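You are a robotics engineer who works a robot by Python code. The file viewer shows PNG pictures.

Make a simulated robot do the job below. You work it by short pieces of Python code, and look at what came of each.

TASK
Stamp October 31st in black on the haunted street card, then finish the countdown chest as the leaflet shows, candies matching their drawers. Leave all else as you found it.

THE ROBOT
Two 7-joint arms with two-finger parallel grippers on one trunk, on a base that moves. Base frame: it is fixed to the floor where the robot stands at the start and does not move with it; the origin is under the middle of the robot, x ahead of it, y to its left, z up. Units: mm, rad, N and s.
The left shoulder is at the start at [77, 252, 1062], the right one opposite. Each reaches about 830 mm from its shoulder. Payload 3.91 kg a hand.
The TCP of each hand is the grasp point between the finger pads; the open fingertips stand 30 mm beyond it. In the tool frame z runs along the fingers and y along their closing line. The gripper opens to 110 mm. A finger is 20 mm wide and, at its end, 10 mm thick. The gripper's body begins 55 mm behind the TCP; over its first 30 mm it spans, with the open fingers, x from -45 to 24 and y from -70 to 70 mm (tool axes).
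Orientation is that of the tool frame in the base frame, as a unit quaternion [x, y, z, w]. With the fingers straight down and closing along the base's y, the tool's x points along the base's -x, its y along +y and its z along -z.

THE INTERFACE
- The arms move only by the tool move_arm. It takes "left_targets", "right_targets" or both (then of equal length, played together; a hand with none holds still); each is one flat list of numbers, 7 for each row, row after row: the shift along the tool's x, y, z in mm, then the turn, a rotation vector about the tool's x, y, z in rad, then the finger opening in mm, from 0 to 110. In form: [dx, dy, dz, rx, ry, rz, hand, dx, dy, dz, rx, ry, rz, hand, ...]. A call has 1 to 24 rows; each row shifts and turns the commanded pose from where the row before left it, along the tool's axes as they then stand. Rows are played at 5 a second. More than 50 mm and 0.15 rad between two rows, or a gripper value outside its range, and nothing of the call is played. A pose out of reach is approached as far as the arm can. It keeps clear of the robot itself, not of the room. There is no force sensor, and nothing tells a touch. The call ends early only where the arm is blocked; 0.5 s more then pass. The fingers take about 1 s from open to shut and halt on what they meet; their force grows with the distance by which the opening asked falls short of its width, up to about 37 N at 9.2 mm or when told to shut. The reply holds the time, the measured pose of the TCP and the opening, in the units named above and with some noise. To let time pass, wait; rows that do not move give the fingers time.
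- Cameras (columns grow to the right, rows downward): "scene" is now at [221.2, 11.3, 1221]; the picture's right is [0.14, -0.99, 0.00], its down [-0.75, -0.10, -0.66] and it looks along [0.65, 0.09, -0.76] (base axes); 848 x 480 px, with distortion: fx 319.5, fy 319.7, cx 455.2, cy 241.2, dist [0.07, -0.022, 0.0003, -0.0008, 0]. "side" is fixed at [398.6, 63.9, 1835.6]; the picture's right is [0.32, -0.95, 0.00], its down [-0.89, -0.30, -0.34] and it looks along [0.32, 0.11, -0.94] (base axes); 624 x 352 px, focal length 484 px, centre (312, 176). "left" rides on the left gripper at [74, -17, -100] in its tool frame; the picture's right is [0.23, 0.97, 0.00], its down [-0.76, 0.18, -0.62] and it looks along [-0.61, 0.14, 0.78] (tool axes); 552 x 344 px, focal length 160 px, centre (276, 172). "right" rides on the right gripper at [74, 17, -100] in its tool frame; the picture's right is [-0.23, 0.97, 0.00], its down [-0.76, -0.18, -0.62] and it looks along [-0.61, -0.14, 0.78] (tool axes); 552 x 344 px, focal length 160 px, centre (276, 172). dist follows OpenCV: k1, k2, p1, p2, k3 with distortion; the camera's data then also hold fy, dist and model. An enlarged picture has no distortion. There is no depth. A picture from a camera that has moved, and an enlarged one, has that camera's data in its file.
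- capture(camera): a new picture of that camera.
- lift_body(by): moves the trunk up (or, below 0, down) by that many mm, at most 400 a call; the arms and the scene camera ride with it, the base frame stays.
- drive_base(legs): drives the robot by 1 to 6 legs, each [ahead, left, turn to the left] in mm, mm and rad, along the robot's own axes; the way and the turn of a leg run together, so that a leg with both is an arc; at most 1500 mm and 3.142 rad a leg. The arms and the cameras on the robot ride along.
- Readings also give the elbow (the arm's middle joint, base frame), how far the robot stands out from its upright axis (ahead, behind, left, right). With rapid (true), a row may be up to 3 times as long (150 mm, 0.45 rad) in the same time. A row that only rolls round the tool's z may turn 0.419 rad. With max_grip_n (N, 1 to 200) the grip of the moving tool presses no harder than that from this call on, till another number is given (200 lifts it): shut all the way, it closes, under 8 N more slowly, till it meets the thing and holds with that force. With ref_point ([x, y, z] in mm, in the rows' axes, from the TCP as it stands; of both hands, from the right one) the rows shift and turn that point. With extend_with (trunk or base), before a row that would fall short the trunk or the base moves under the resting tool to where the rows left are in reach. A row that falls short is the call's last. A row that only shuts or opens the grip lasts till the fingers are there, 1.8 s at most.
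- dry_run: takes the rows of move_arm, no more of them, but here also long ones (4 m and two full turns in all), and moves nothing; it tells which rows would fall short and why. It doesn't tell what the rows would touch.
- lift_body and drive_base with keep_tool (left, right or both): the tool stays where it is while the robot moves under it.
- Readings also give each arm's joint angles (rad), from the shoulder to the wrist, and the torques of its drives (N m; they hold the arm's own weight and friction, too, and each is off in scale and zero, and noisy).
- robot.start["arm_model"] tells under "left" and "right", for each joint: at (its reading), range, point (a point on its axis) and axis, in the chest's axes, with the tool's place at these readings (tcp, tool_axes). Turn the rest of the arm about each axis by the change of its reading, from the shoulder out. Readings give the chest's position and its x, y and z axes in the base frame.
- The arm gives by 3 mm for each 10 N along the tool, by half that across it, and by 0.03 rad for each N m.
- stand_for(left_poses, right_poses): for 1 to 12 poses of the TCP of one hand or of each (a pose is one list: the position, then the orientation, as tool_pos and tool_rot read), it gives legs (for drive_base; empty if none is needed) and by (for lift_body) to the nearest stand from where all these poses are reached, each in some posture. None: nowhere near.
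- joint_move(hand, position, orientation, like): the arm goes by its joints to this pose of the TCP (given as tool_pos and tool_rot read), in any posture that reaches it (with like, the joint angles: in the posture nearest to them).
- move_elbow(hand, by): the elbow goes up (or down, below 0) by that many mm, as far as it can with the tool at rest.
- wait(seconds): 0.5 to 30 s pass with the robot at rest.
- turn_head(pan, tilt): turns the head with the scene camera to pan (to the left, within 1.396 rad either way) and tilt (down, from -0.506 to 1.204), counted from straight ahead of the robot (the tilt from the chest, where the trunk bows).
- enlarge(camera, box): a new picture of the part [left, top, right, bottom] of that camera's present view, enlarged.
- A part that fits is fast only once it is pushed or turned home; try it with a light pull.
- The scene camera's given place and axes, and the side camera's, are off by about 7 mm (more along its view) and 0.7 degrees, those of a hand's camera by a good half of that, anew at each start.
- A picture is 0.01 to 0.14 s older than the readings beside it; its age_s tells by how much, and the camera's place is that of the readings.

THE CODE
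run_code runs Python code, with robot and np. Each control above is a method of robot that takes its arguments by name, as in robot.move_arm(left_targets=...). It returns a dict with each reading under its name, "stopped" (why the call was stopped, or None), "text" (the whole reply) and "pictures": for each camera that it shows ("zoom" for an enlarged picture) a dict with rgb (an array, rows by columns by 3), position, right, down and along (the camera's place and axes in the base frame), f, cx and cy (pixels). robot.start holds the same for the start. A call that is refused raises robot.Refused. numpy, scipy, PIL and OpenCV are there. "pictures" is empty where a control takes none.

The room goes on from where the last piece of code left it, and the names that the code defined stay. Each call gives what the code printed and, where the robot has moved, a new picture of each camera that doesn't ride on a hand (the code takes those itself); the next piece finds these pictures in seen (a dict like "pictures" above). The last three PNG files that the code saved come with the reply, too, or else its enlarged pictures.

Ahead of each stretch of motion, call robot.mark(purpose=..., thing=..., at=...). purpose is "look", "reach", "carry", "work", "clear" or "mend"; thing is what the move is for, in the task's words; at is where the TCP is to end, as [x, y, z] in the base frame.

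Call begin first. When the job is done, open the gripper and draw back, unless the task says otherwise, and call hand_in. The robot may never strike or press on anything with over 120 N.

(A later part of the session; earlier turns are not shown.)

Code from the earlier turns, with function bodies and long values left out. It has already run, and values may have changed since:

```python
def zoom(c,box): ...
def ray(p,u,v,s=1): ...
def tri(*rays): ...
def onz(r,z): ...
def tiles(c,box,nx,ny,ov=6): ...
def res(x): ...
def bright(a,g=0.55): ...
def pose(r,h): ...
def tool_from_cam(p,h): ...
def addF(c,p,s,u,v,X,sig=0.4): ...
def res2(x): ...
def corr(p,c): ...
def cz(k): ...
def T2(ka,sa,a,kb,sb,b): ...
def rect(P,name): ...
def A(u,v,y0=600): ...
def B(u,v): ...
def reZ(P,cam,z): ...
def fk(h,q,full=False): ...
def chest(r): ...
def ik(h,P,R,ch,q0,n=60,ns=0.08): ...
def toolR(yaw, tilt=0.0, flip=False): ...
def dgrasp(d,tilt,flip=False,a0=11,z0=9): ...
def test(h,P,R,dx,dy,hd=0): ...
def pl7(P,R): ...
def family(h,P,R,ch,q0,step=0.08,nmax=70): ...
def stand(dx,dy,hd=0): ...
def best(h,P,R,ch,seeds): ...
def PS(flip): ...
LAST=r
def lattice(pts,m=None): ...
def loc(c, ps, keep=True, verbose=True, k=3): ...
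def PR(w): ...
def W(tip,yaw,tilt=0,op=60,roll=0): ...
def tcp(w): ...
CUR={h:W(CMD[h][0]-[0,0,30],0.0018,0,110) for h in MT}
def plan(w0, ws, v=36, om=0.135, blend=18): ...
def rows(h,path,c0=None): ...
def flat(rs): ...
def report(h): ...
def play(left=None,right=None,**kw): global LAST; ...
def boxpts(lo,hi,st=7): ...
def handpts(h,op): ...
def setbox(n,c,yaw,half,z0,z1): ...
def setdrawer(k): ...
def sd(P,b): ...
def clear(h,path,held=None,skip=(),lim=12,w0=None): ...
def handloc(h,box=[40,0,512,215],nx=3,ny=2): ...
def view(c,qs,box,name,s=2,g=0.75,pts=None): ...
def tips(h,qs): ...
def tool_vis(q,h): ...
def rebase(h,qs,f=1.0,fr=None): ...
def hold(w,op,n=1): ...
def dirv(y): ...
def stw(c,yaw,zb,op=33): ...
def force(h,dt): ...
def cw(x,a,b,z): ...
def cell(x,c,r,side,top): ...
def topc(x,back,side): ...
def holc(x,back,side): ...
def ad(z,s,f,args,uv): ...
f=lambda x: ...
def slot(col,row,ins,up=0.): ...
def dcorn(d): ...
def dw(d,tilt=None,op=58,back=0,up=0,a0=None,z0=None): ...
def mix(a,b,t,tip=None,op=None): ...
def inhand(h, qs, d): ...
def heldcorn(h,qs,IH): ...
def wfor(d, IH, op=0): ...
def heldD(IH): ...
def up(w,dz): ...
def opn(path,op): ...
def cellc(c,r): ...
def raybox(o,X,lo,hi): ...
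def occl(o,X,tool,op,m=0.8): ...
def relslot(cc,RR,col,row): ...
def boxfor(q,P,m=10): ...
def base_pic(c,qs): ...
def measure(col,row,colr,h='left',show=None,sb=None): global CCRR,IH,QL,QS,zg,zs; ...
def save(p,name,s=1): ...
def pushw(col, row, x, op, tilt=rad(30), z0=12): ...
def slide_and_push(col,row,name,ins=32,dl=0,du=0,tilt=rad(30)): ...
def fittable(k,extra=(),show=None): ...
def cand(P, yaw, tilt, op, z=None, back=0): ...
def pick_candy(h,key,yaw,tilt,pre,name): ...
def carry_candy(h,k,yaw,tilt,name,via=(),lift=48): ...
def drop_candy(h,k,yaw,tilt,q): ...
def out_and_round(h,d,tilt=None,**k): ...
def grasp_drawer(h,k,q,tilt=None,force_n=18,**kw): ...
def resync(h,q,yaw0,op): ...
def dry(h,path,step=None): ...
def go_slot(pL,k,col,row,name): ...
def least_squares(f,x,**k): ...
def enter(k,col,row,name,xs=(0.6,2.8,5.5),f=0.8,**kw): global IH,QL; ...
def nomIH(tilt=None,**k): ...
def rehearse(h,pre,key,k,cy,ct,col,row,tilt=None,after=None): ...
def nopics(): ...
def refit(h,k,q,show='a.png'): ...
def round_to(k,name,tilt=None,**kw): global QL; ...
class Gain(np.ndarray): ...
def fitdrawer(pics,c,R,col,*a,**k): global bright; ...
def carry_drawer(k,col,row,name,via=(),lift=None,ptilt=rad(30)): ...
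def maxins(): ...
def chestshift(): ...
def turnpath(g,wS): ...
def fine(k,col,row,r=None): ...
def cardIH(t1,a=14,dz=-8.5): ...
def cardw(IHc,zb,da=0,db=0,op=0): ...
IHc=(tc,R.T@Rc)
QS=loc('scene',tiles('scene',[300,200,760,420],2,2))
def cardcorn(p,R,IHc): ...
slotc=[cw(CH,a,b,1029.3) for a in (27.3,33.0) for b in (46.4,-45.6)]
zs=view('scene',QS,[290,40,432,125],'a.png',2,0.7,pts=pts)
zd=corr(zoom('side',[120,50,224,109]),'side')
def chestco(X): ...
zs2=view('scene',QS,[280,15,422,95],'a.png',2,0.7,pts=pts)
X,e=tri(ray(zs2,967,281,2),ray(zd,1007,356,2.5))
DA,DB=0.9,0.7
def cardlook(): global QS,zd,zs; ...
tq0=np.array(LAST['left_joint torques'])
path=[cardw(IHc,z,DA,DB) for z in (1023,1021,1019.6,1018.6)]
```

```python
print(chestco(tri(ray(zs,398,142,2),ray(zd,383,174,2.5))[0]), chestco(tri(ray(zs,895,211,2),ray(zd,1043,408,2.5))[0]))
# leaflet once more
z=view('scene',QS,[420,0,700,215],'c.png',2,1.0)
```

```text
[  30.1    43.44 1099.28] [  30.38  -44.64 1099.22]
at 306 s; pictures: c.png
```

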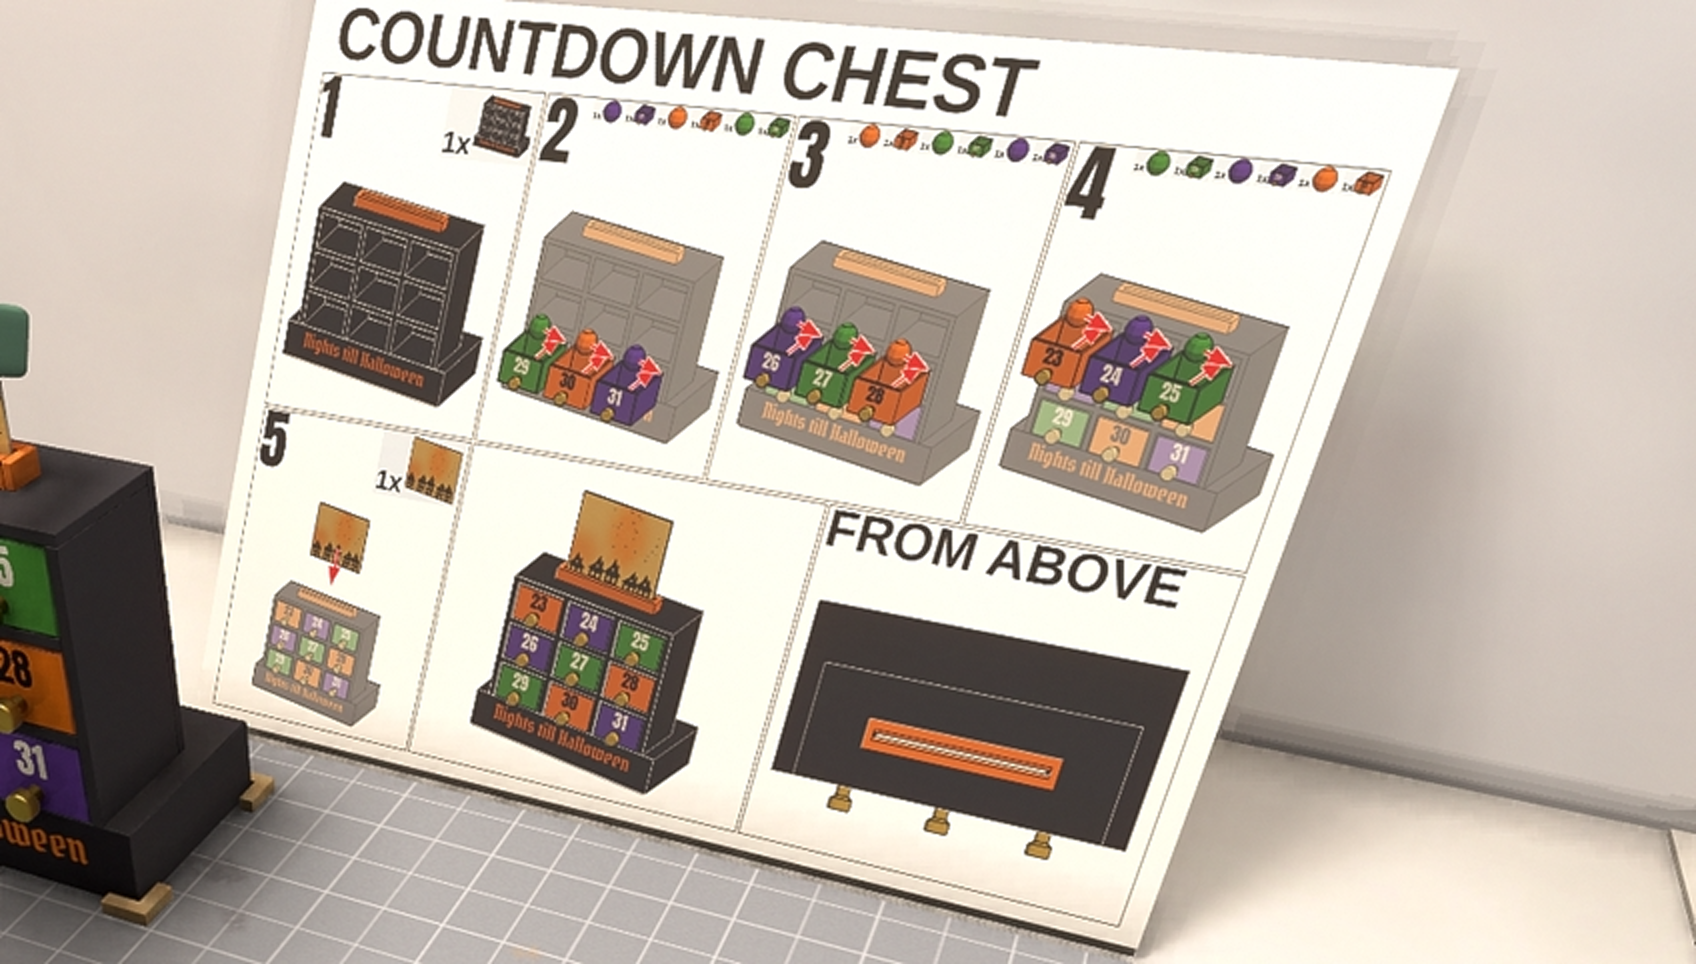

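```python
print([np.round(chestco(np.array(p)),1) for p in slotc])
path=[cardw(IHc,z,DA,DB) for z in (1017.4,1016.4)]
robot.mark(purpose='work',thing='haunted street card pressed home in the slot',at=[float(x) for x in tcp(path[-1])[0]])
play(left=path)
print(force('left',np.array(LAST['left_joint torques'])-tq0))
cardlook()
```

```text
[array([  27.3,   46.4, 1029.3]), array([  27.3,  -45.6, 1029.3]), array([  33. ,   46.4, 1029.3]), array([  33. ,  -45.6, 1029.3])]
left t 306.2 tcp [ 727.9  458.2 1075.8] err [-3.1 -2.3  5.3] rot err mrad [-0. -8.  4.] open 87.6 q [ 2.34  1.31 -1.58  1.94 -2.29  0.76 -2.24] chest z 1074.4 stopped None
(array([-0.43, -0.18, -4.83]), array([ 0.03,  0.11, -0.06]))
loc scene 300 / 300 shift [ 0.35 -0.54 -0.33] rot mrad [-0.2 -0.2  0.1] rms 0.036
at 306 s; pictures: scene, side, a.png, b.png
```

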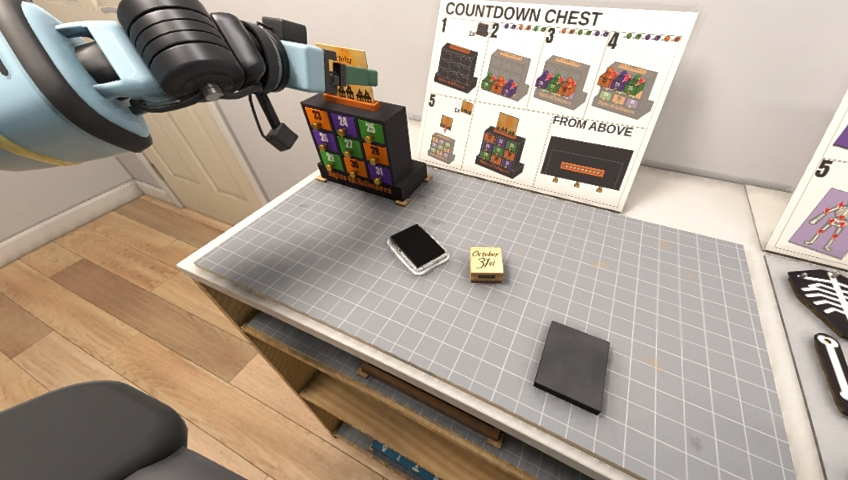

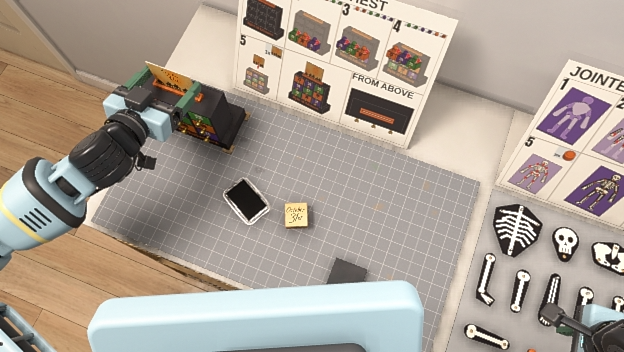

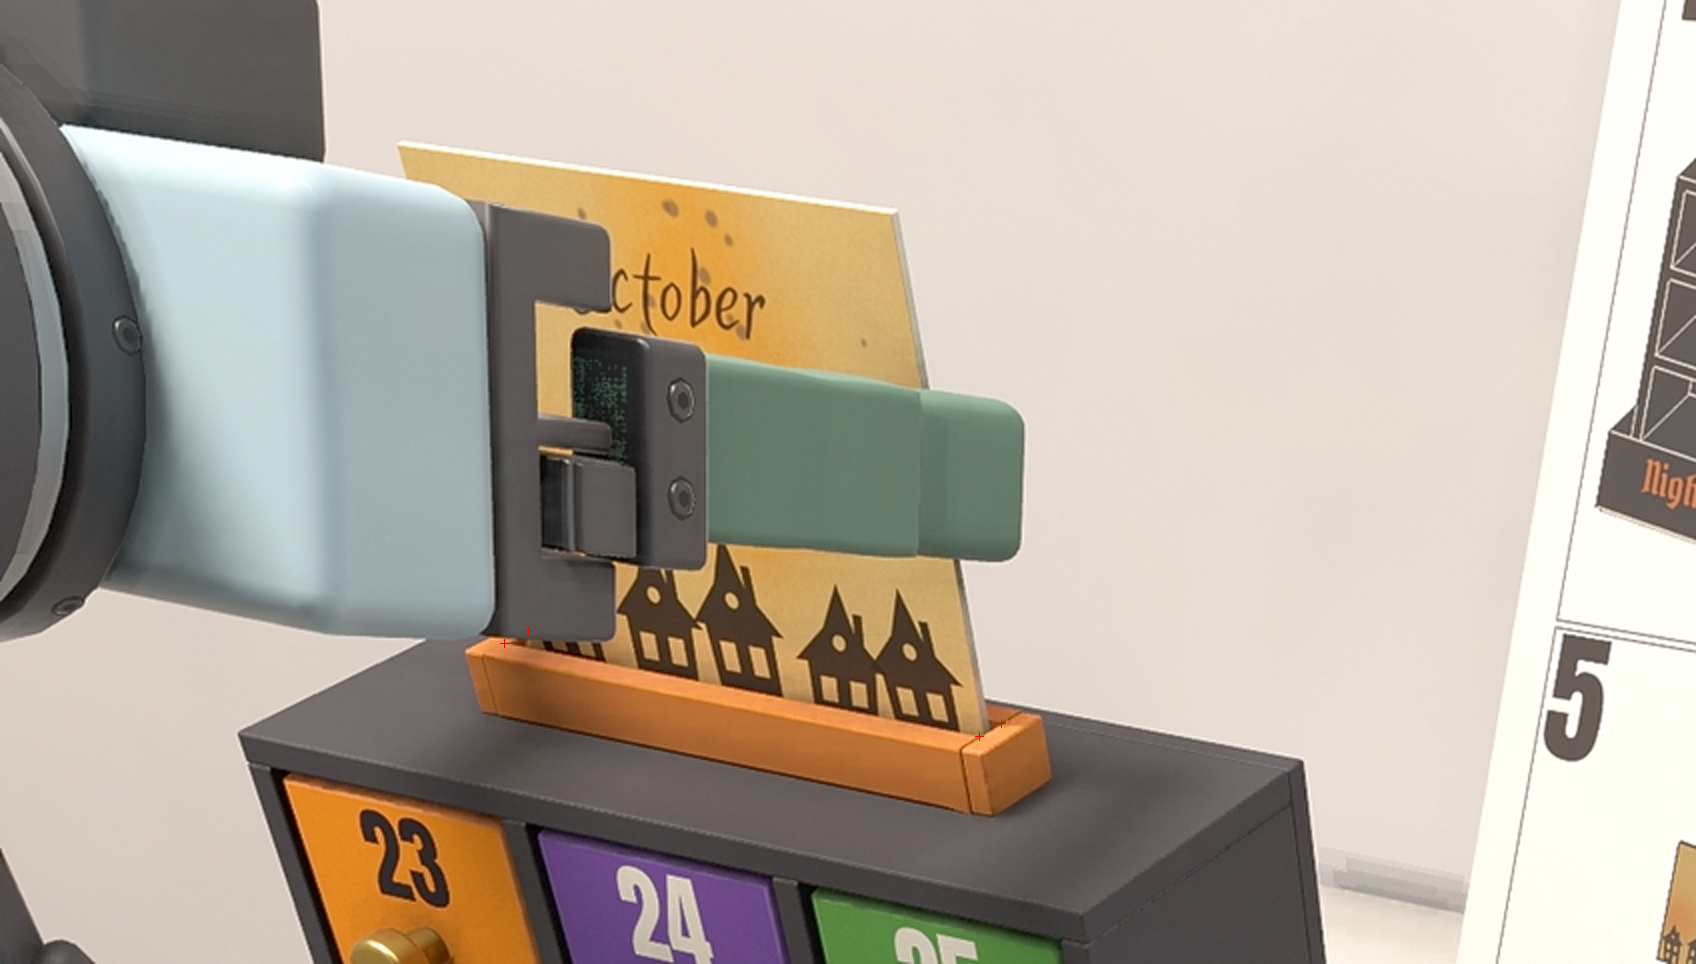

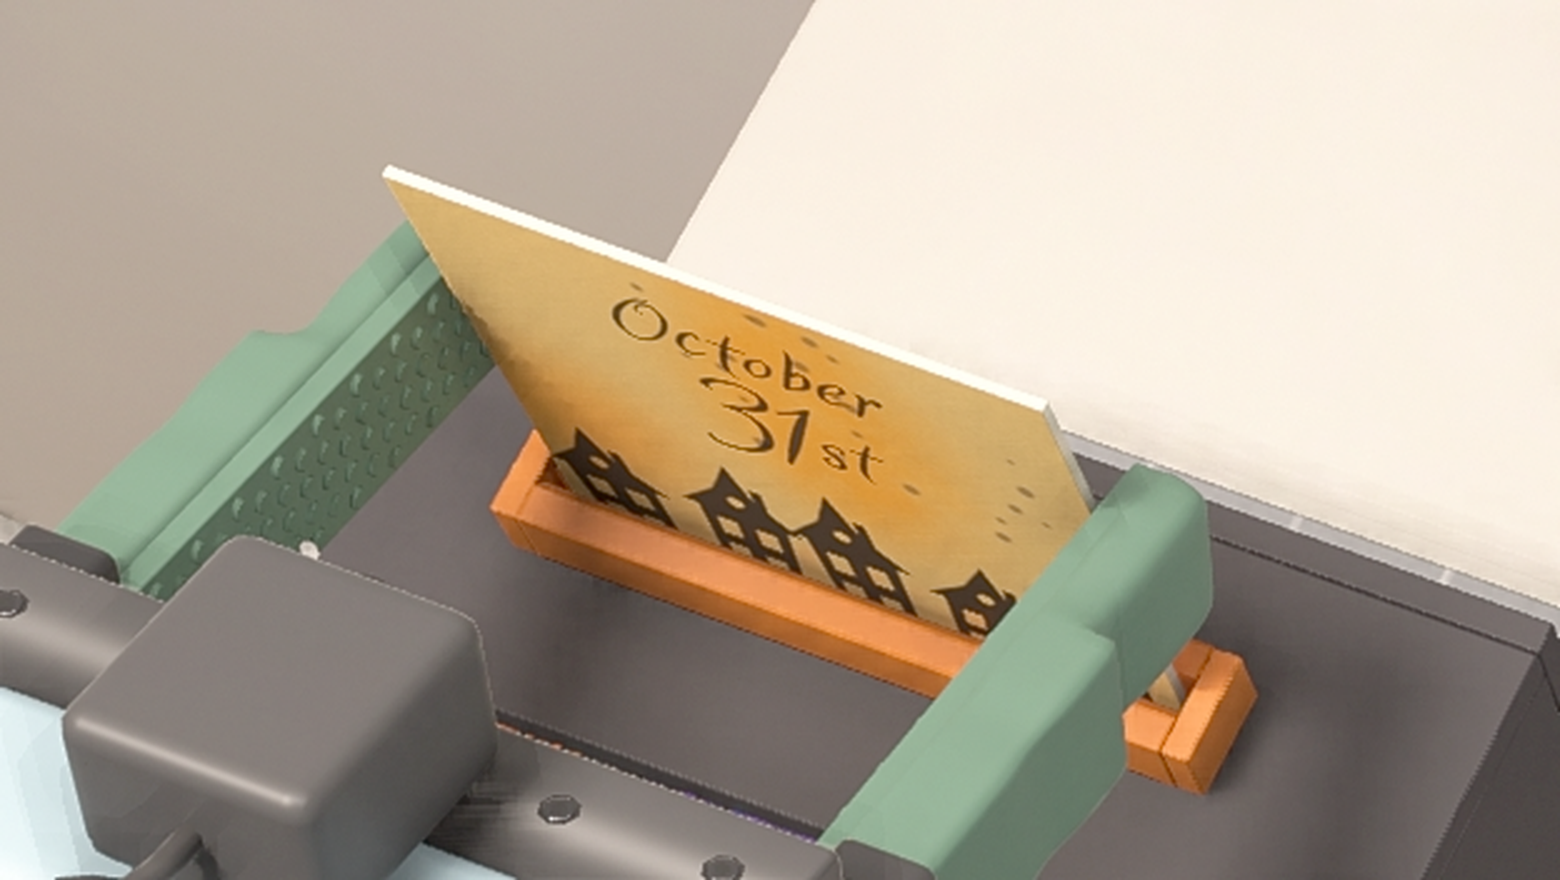

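```python
path=[cardw(IHc,z,DA,DB) for z in (1019.3,1021.5)]
robot.mark(purpose='work',thing='haunted street card, light pull to check the fit',at=[float(x) for x in tcp(path[-1])[0]])
play(left=path)
print(force('left',np.array(LAST['left_joint torques'])-tq0))
cardlook()
```

```text
left t 307.2 tcp [ 729.4  460.2 1076.1] err [-1.6 -0.3  0.5] rot err mrad [ 0.  2. -1.] open 87.6 q [ 2.34  1.31 -1.58  1.94 -2.27  0.76 -2.26] chest z 1074.4 stopped None
(array([ 2.05, -0.46,  3.63]), array([ 0.17,  1.16, -0.02]))
loc scene 298 / 298 shift [ 0.43 -0.53 -0.29] rot mrad [-0.2 -0.2  0.2] rms 0.036
at 307 s; pictures: scene, side, a.png, b.png
```

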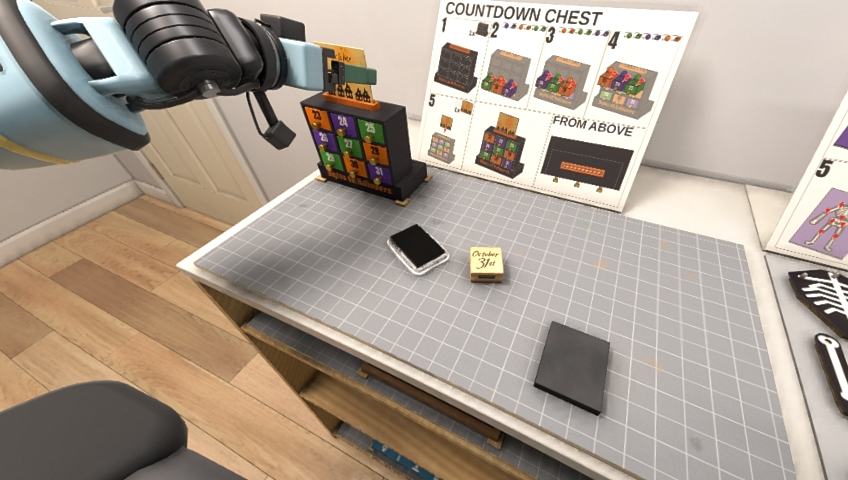

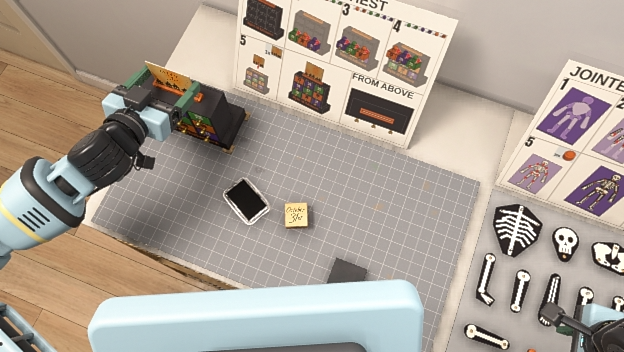

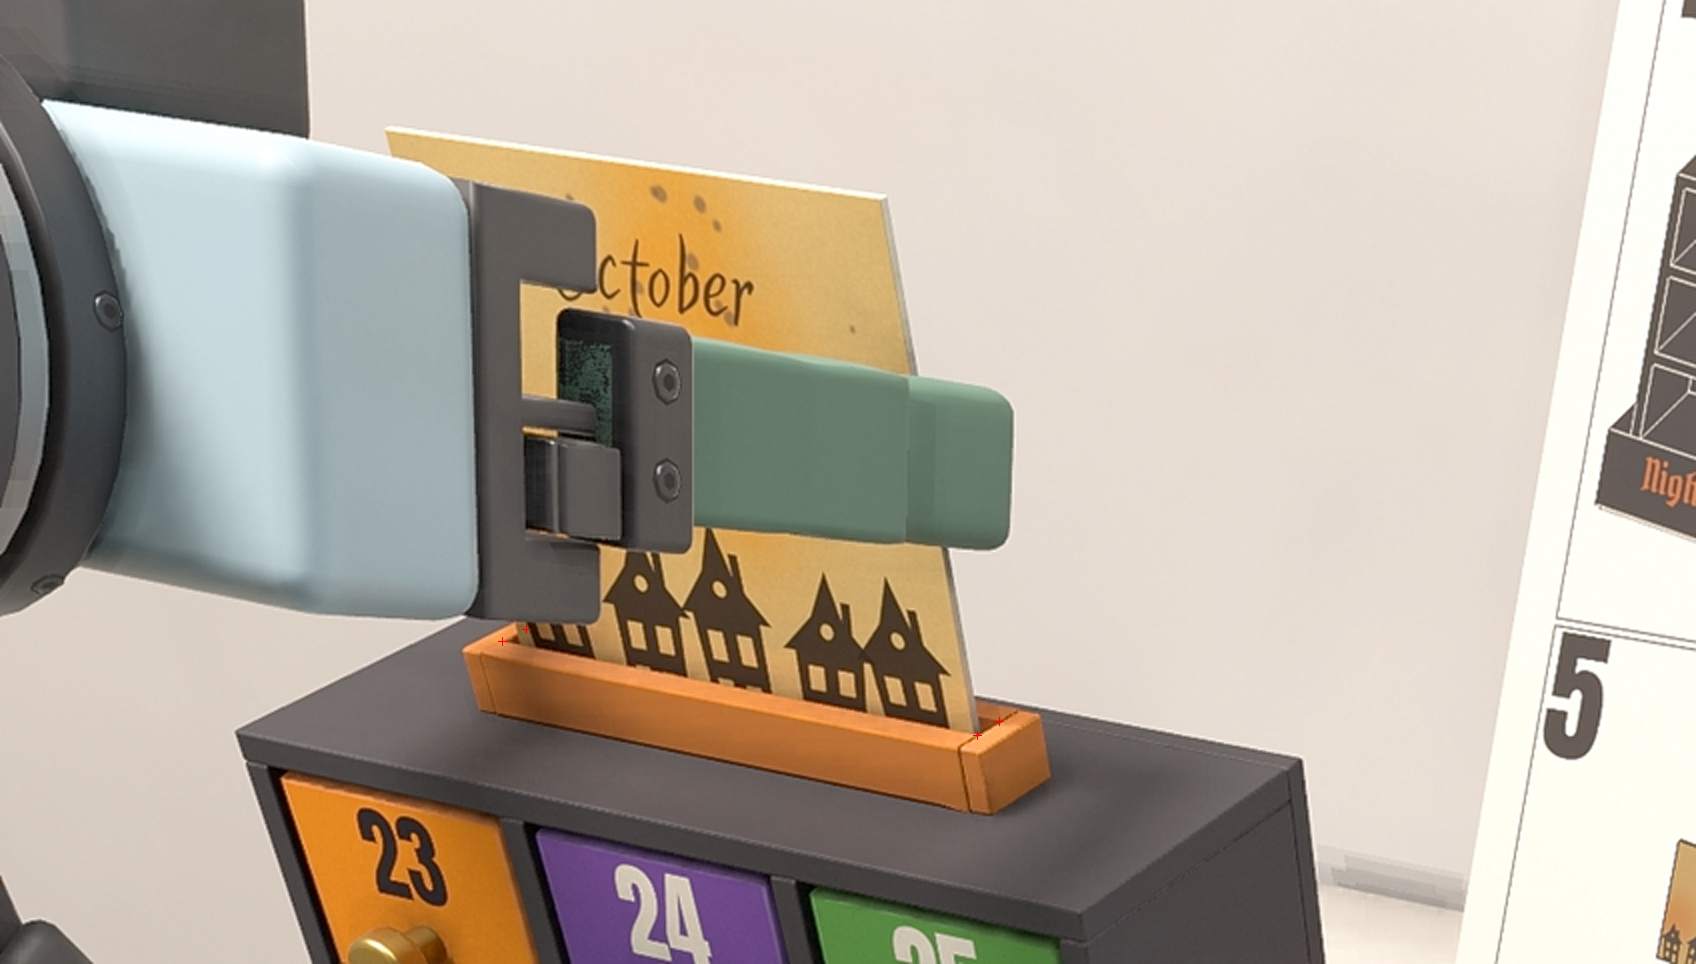

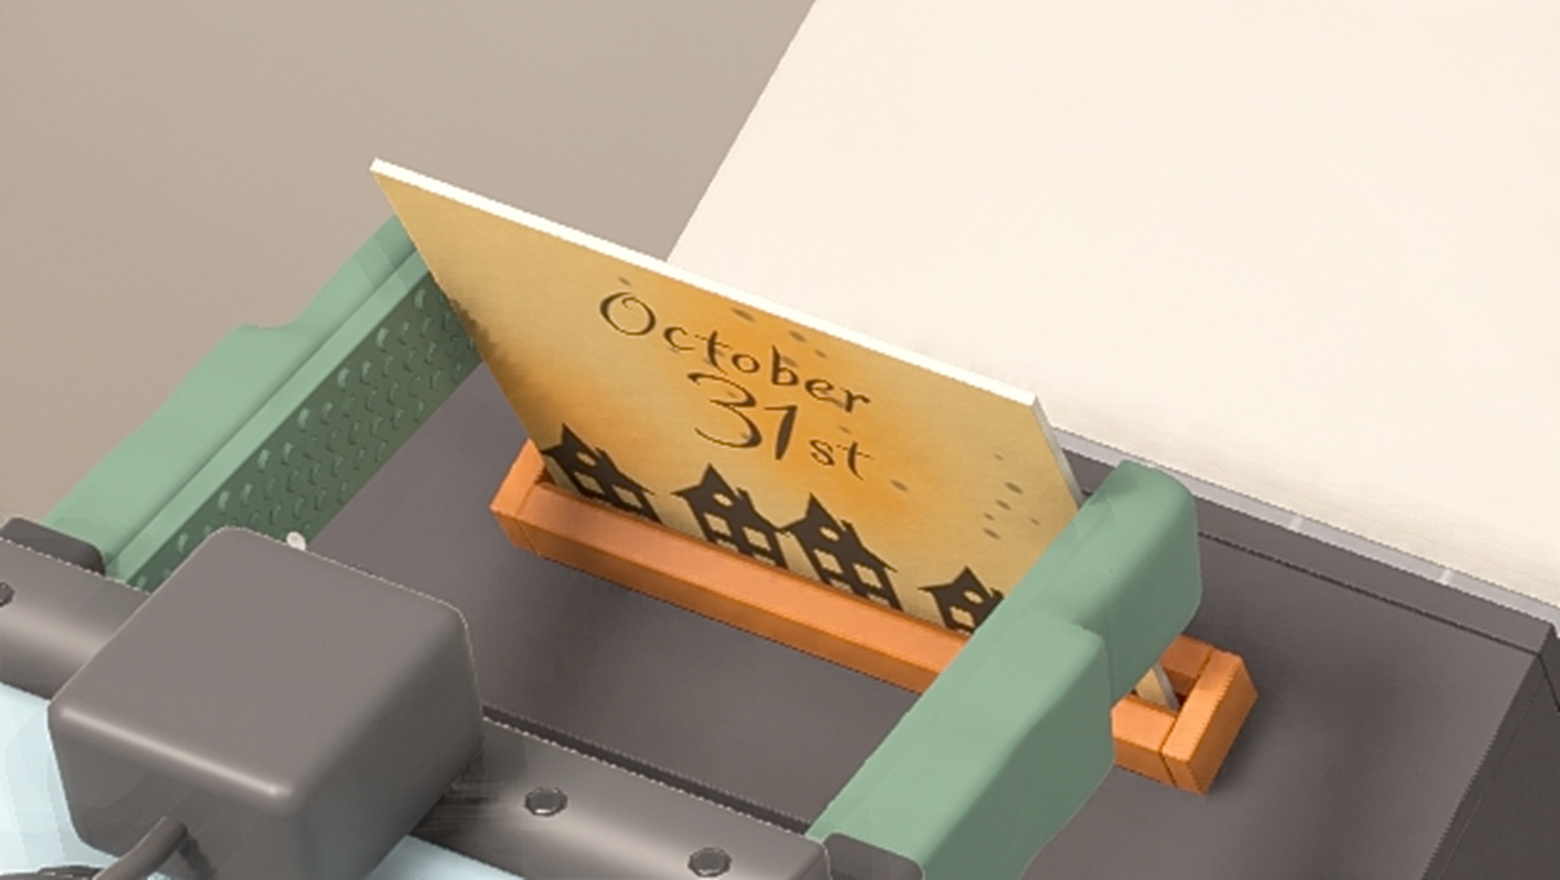

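```python
print(chestco(tri(ray(zs,386,130,2),ray(zd,371,169,2.5))[0]), chestco(tri(ray(zs,882,199,2),ray(zd,1031,404,2.5))[0]))
z1=view('scene',QS,[360,85,390,107],'a.png',1.5,0.7,pts=slotc)
z2=corr(zoom('side',[186,87,210,106]),'side'); save(bright(z2['rgb'],0.7),'b.png',2)
r=robot.capture(camera='left'); save(r['pictures']['left']['rgb'],'c.png',2.5)
print(z1['rgb'].shape,z2['rgb'].shape)
```

```text
[  29.54   44.22 1100.74] [  29.68  -43.72 1100.62]
(482, 848, 3) (352, 624, 3)
at 307 s; pictures: a.png, b.png, c.png
```

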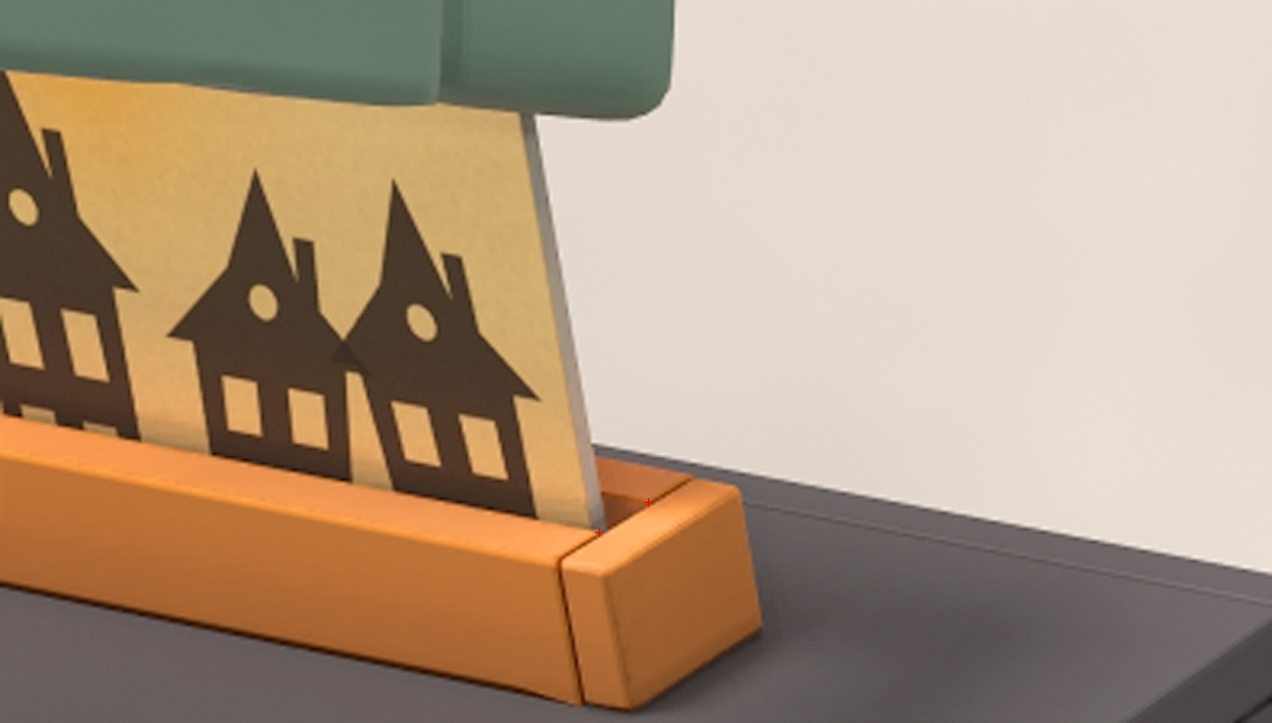

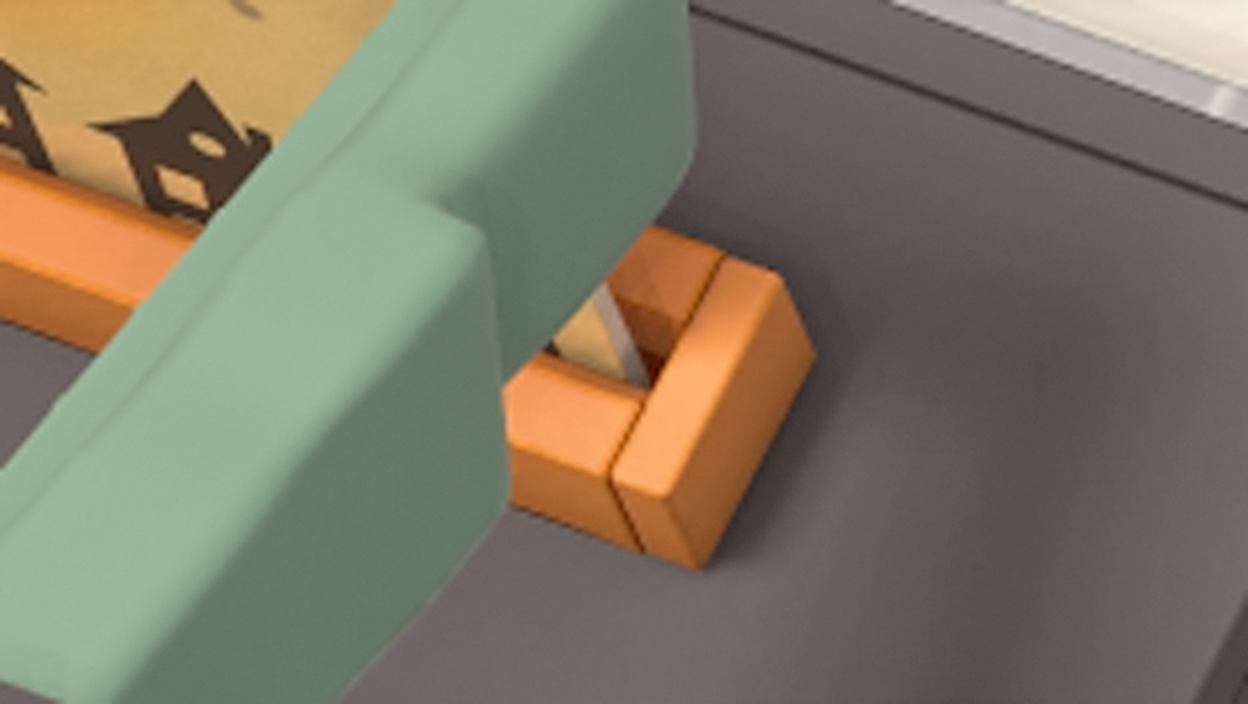

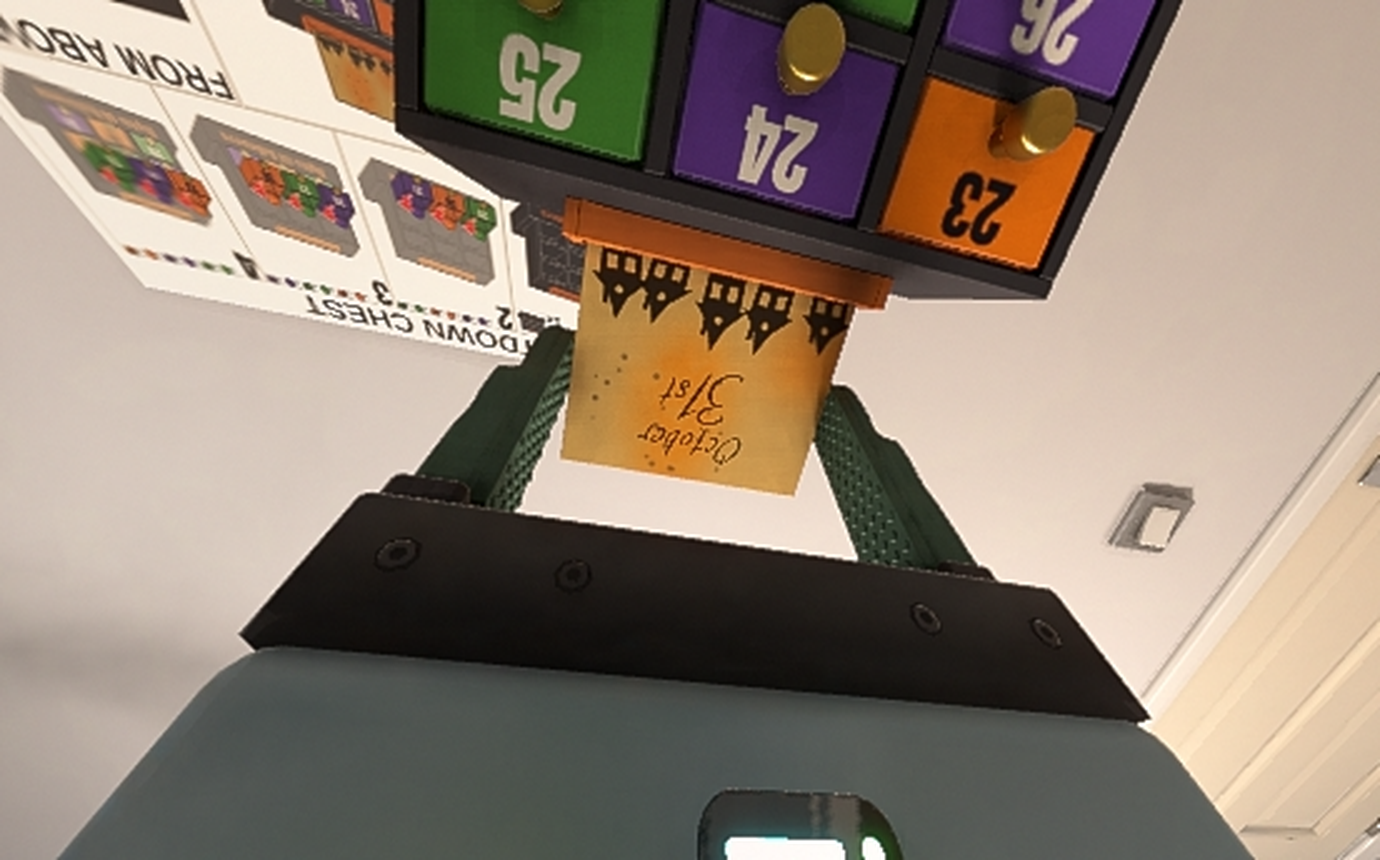

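```python
DA2,DB2=0.2,1.6
path=[cardw(IHc,1026.5,DA,DB),cardw(IHc,1031.5,DA,DB),cardw(IHc,1030.5,0.5,1.2),cardw(IHc,1027,DA2,DB2),cardw(IHc,1023.5,DA2,DB2),cardw(IHc,1020.6,DA2,DB2)]
robot.mark(purpose='work',thing='haunted street card, lifted clear and set into the slot again',at=[float(x) for x in tcp(path[-1])[0]])
play(left=path,max_grip_n=20)
tq1=np.array(LAST['left_joint torques'])
print(force('left',tq1-tq0))
cardlook()
```

```text
left t 308.7 tcp [ 729.4  460.1 1076.4] err [-0.9 -1.4  1.7] rot err mrad [ 0.  2. -1.] open 87.0 q [ 2.33  1.31 -1.57  1.94 -2.28  0.76 -2.26] chest z 1074.4 stopped None
(array([-1.51,  0.76,  0.5 ]), array([-0.04,  0.02, -0.16]))
loc scene 299 / 299 shift [ 0.37 -0.62 -0.27] rot mrad [-0.2 -0.2  0.2] rms 0.036
at 309 s; pictures: scene, side, a.png, b.png
```

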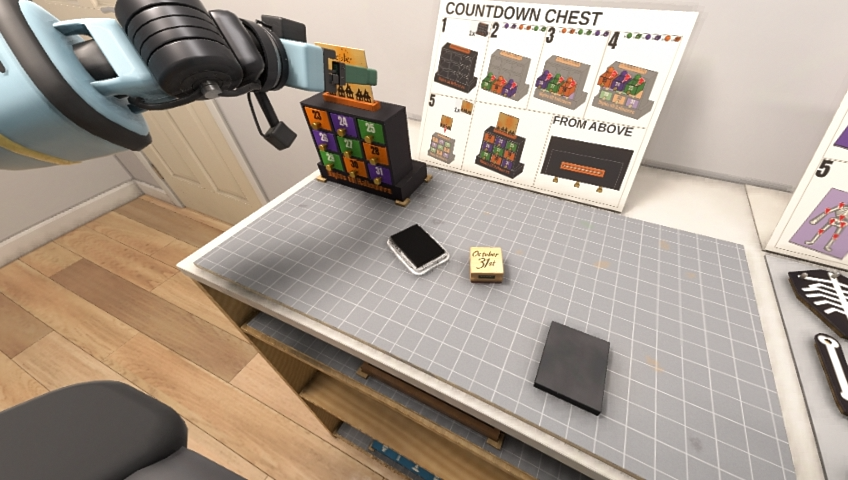

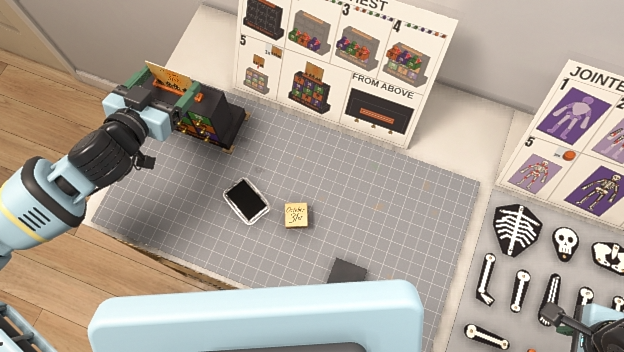

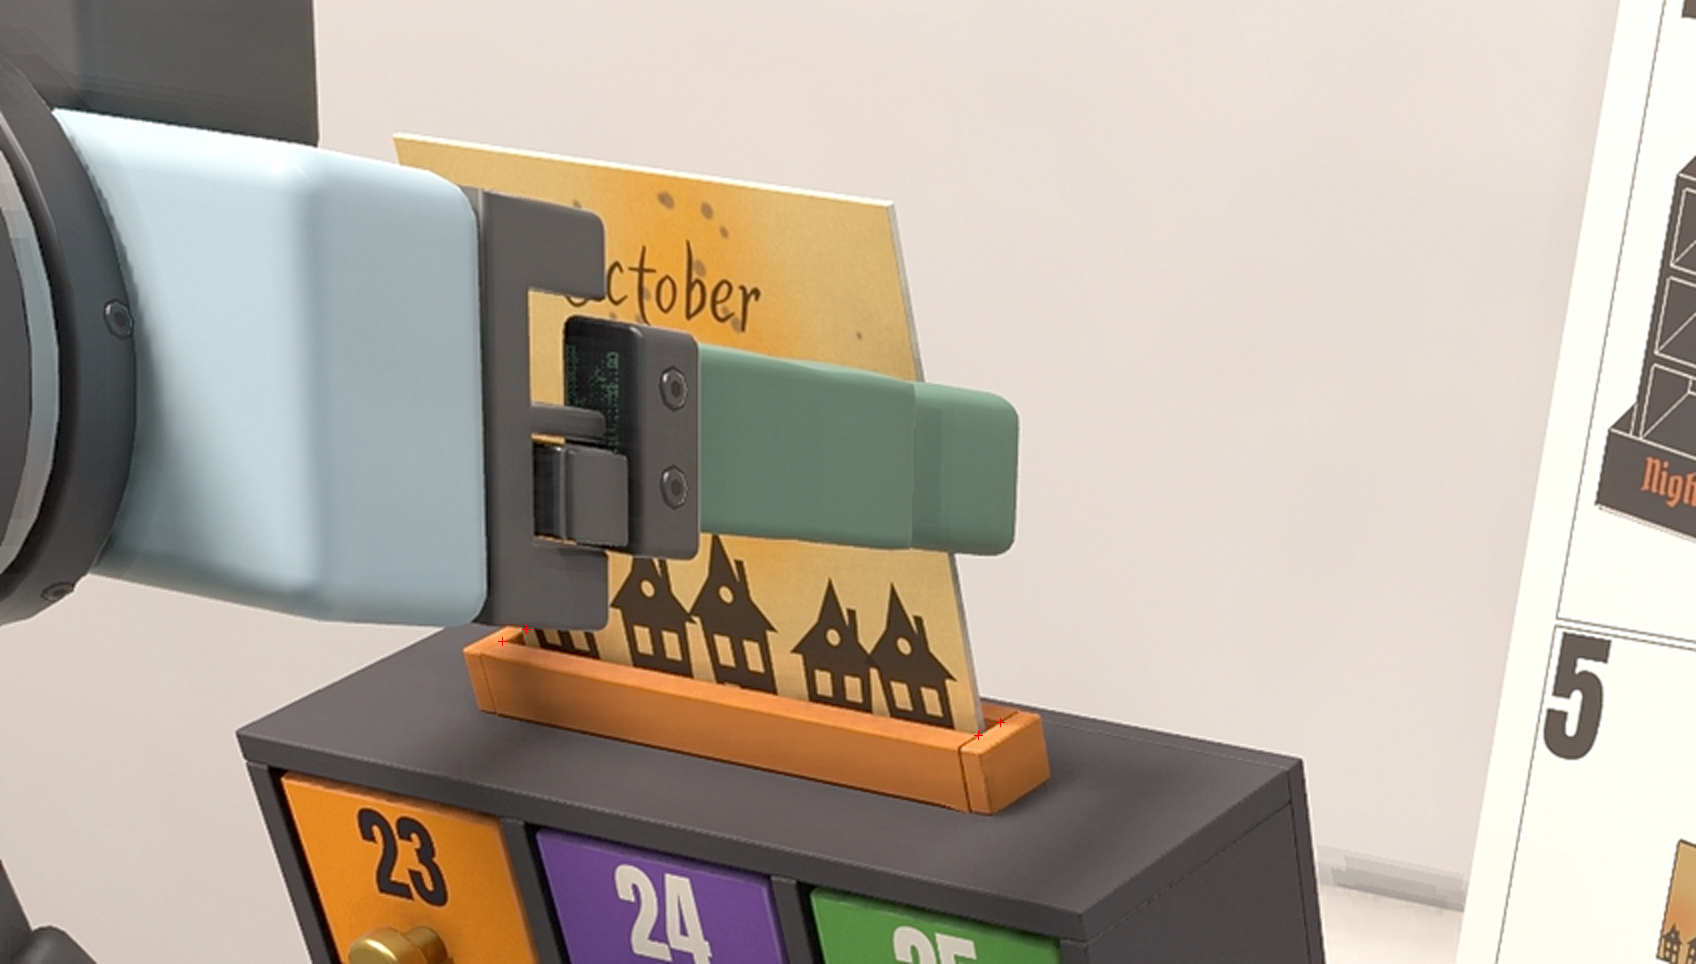

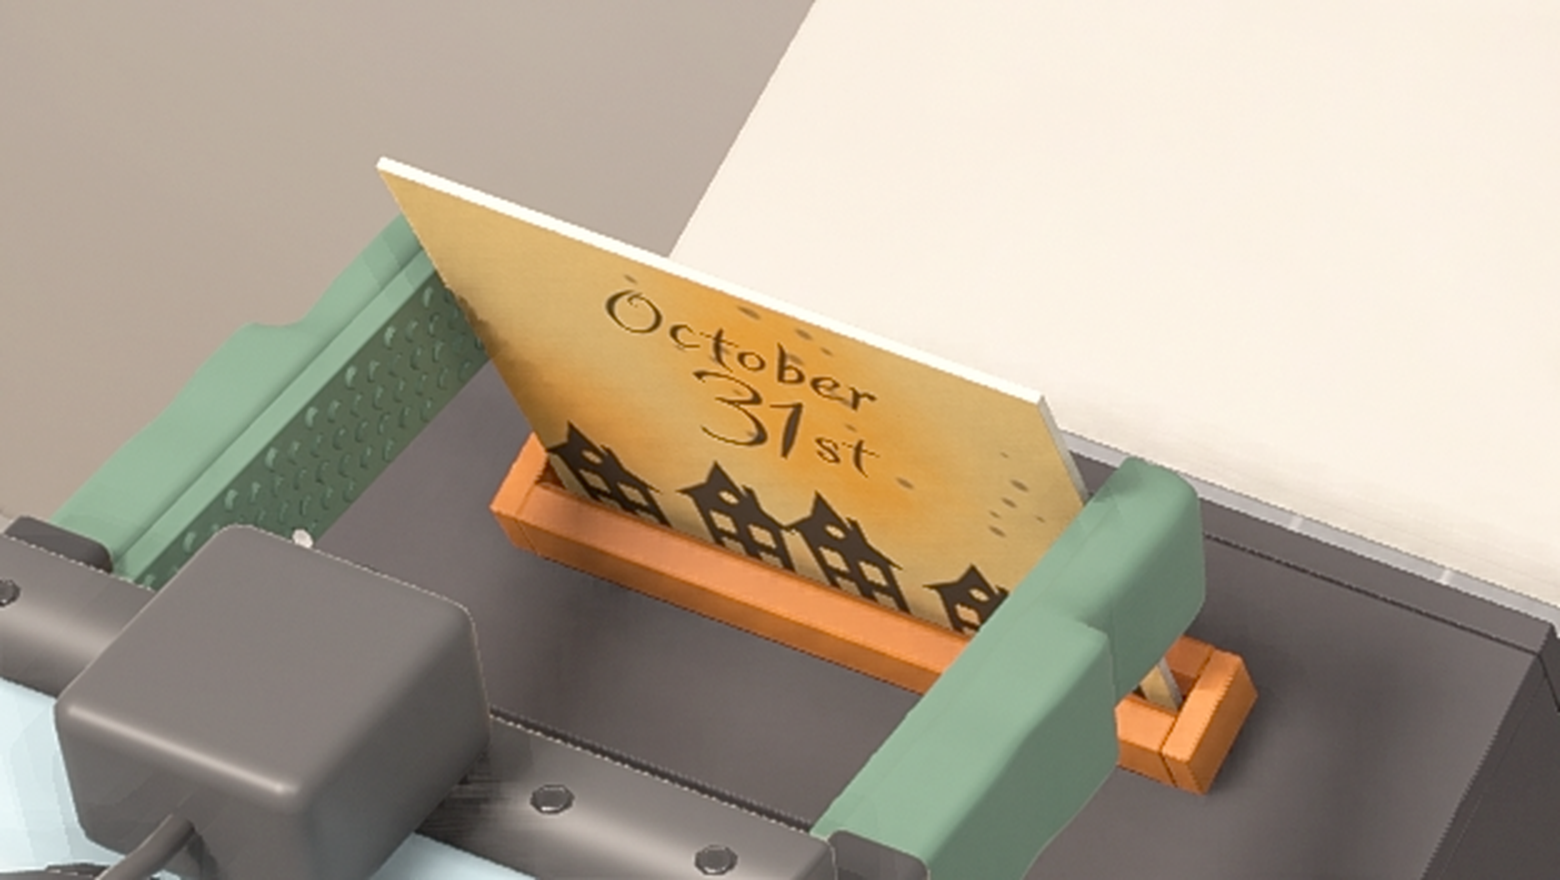

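```python
print(chestco(tri(ray(zs,393,136,2),ray(zd,377,167,2.5))[0]), chestco(tri(ray(zs,889,205,2),ray(zd,1037,401,2.5))[0]))
path=[cardw(IHc,z,DA2,DB2) for z in (1018.5,1016.5,1014.5,1012.5)]
robot.mark(purpose='work',thing='haunted street card pressed home in the slot',at=[float(x) for x in tcp(path[-1])[0]])
play(left=path)
print(force('left',np.array(LAST['left_joint torques'])-tq1))
cardlook()
```

```text
[  30.48   44.23 1099.81] [  30.74  -43.77 1099.69]
left t 309.9 tcp [ 727.5  460.2 1074.6] err [-2.8 -1.3  8. ] rot err mrad [ -1. -18.   4.] open 87.0 q [ 2.32  1.32 -1.57  1.94 -2.31  0.74 -2.23] chest z 1076.6 stopped None
(array([ -1.34,  -0.86, -11.76]), array([0.06, 0.19, 0.13]))
loc scene 300 / 300 shift [ 0.36 -0.61 -0.28] rot mrad [-0.2 -0.2  0.2] rms 0.036
at 310 s; pictures: scene, side, a.png, b.png
```

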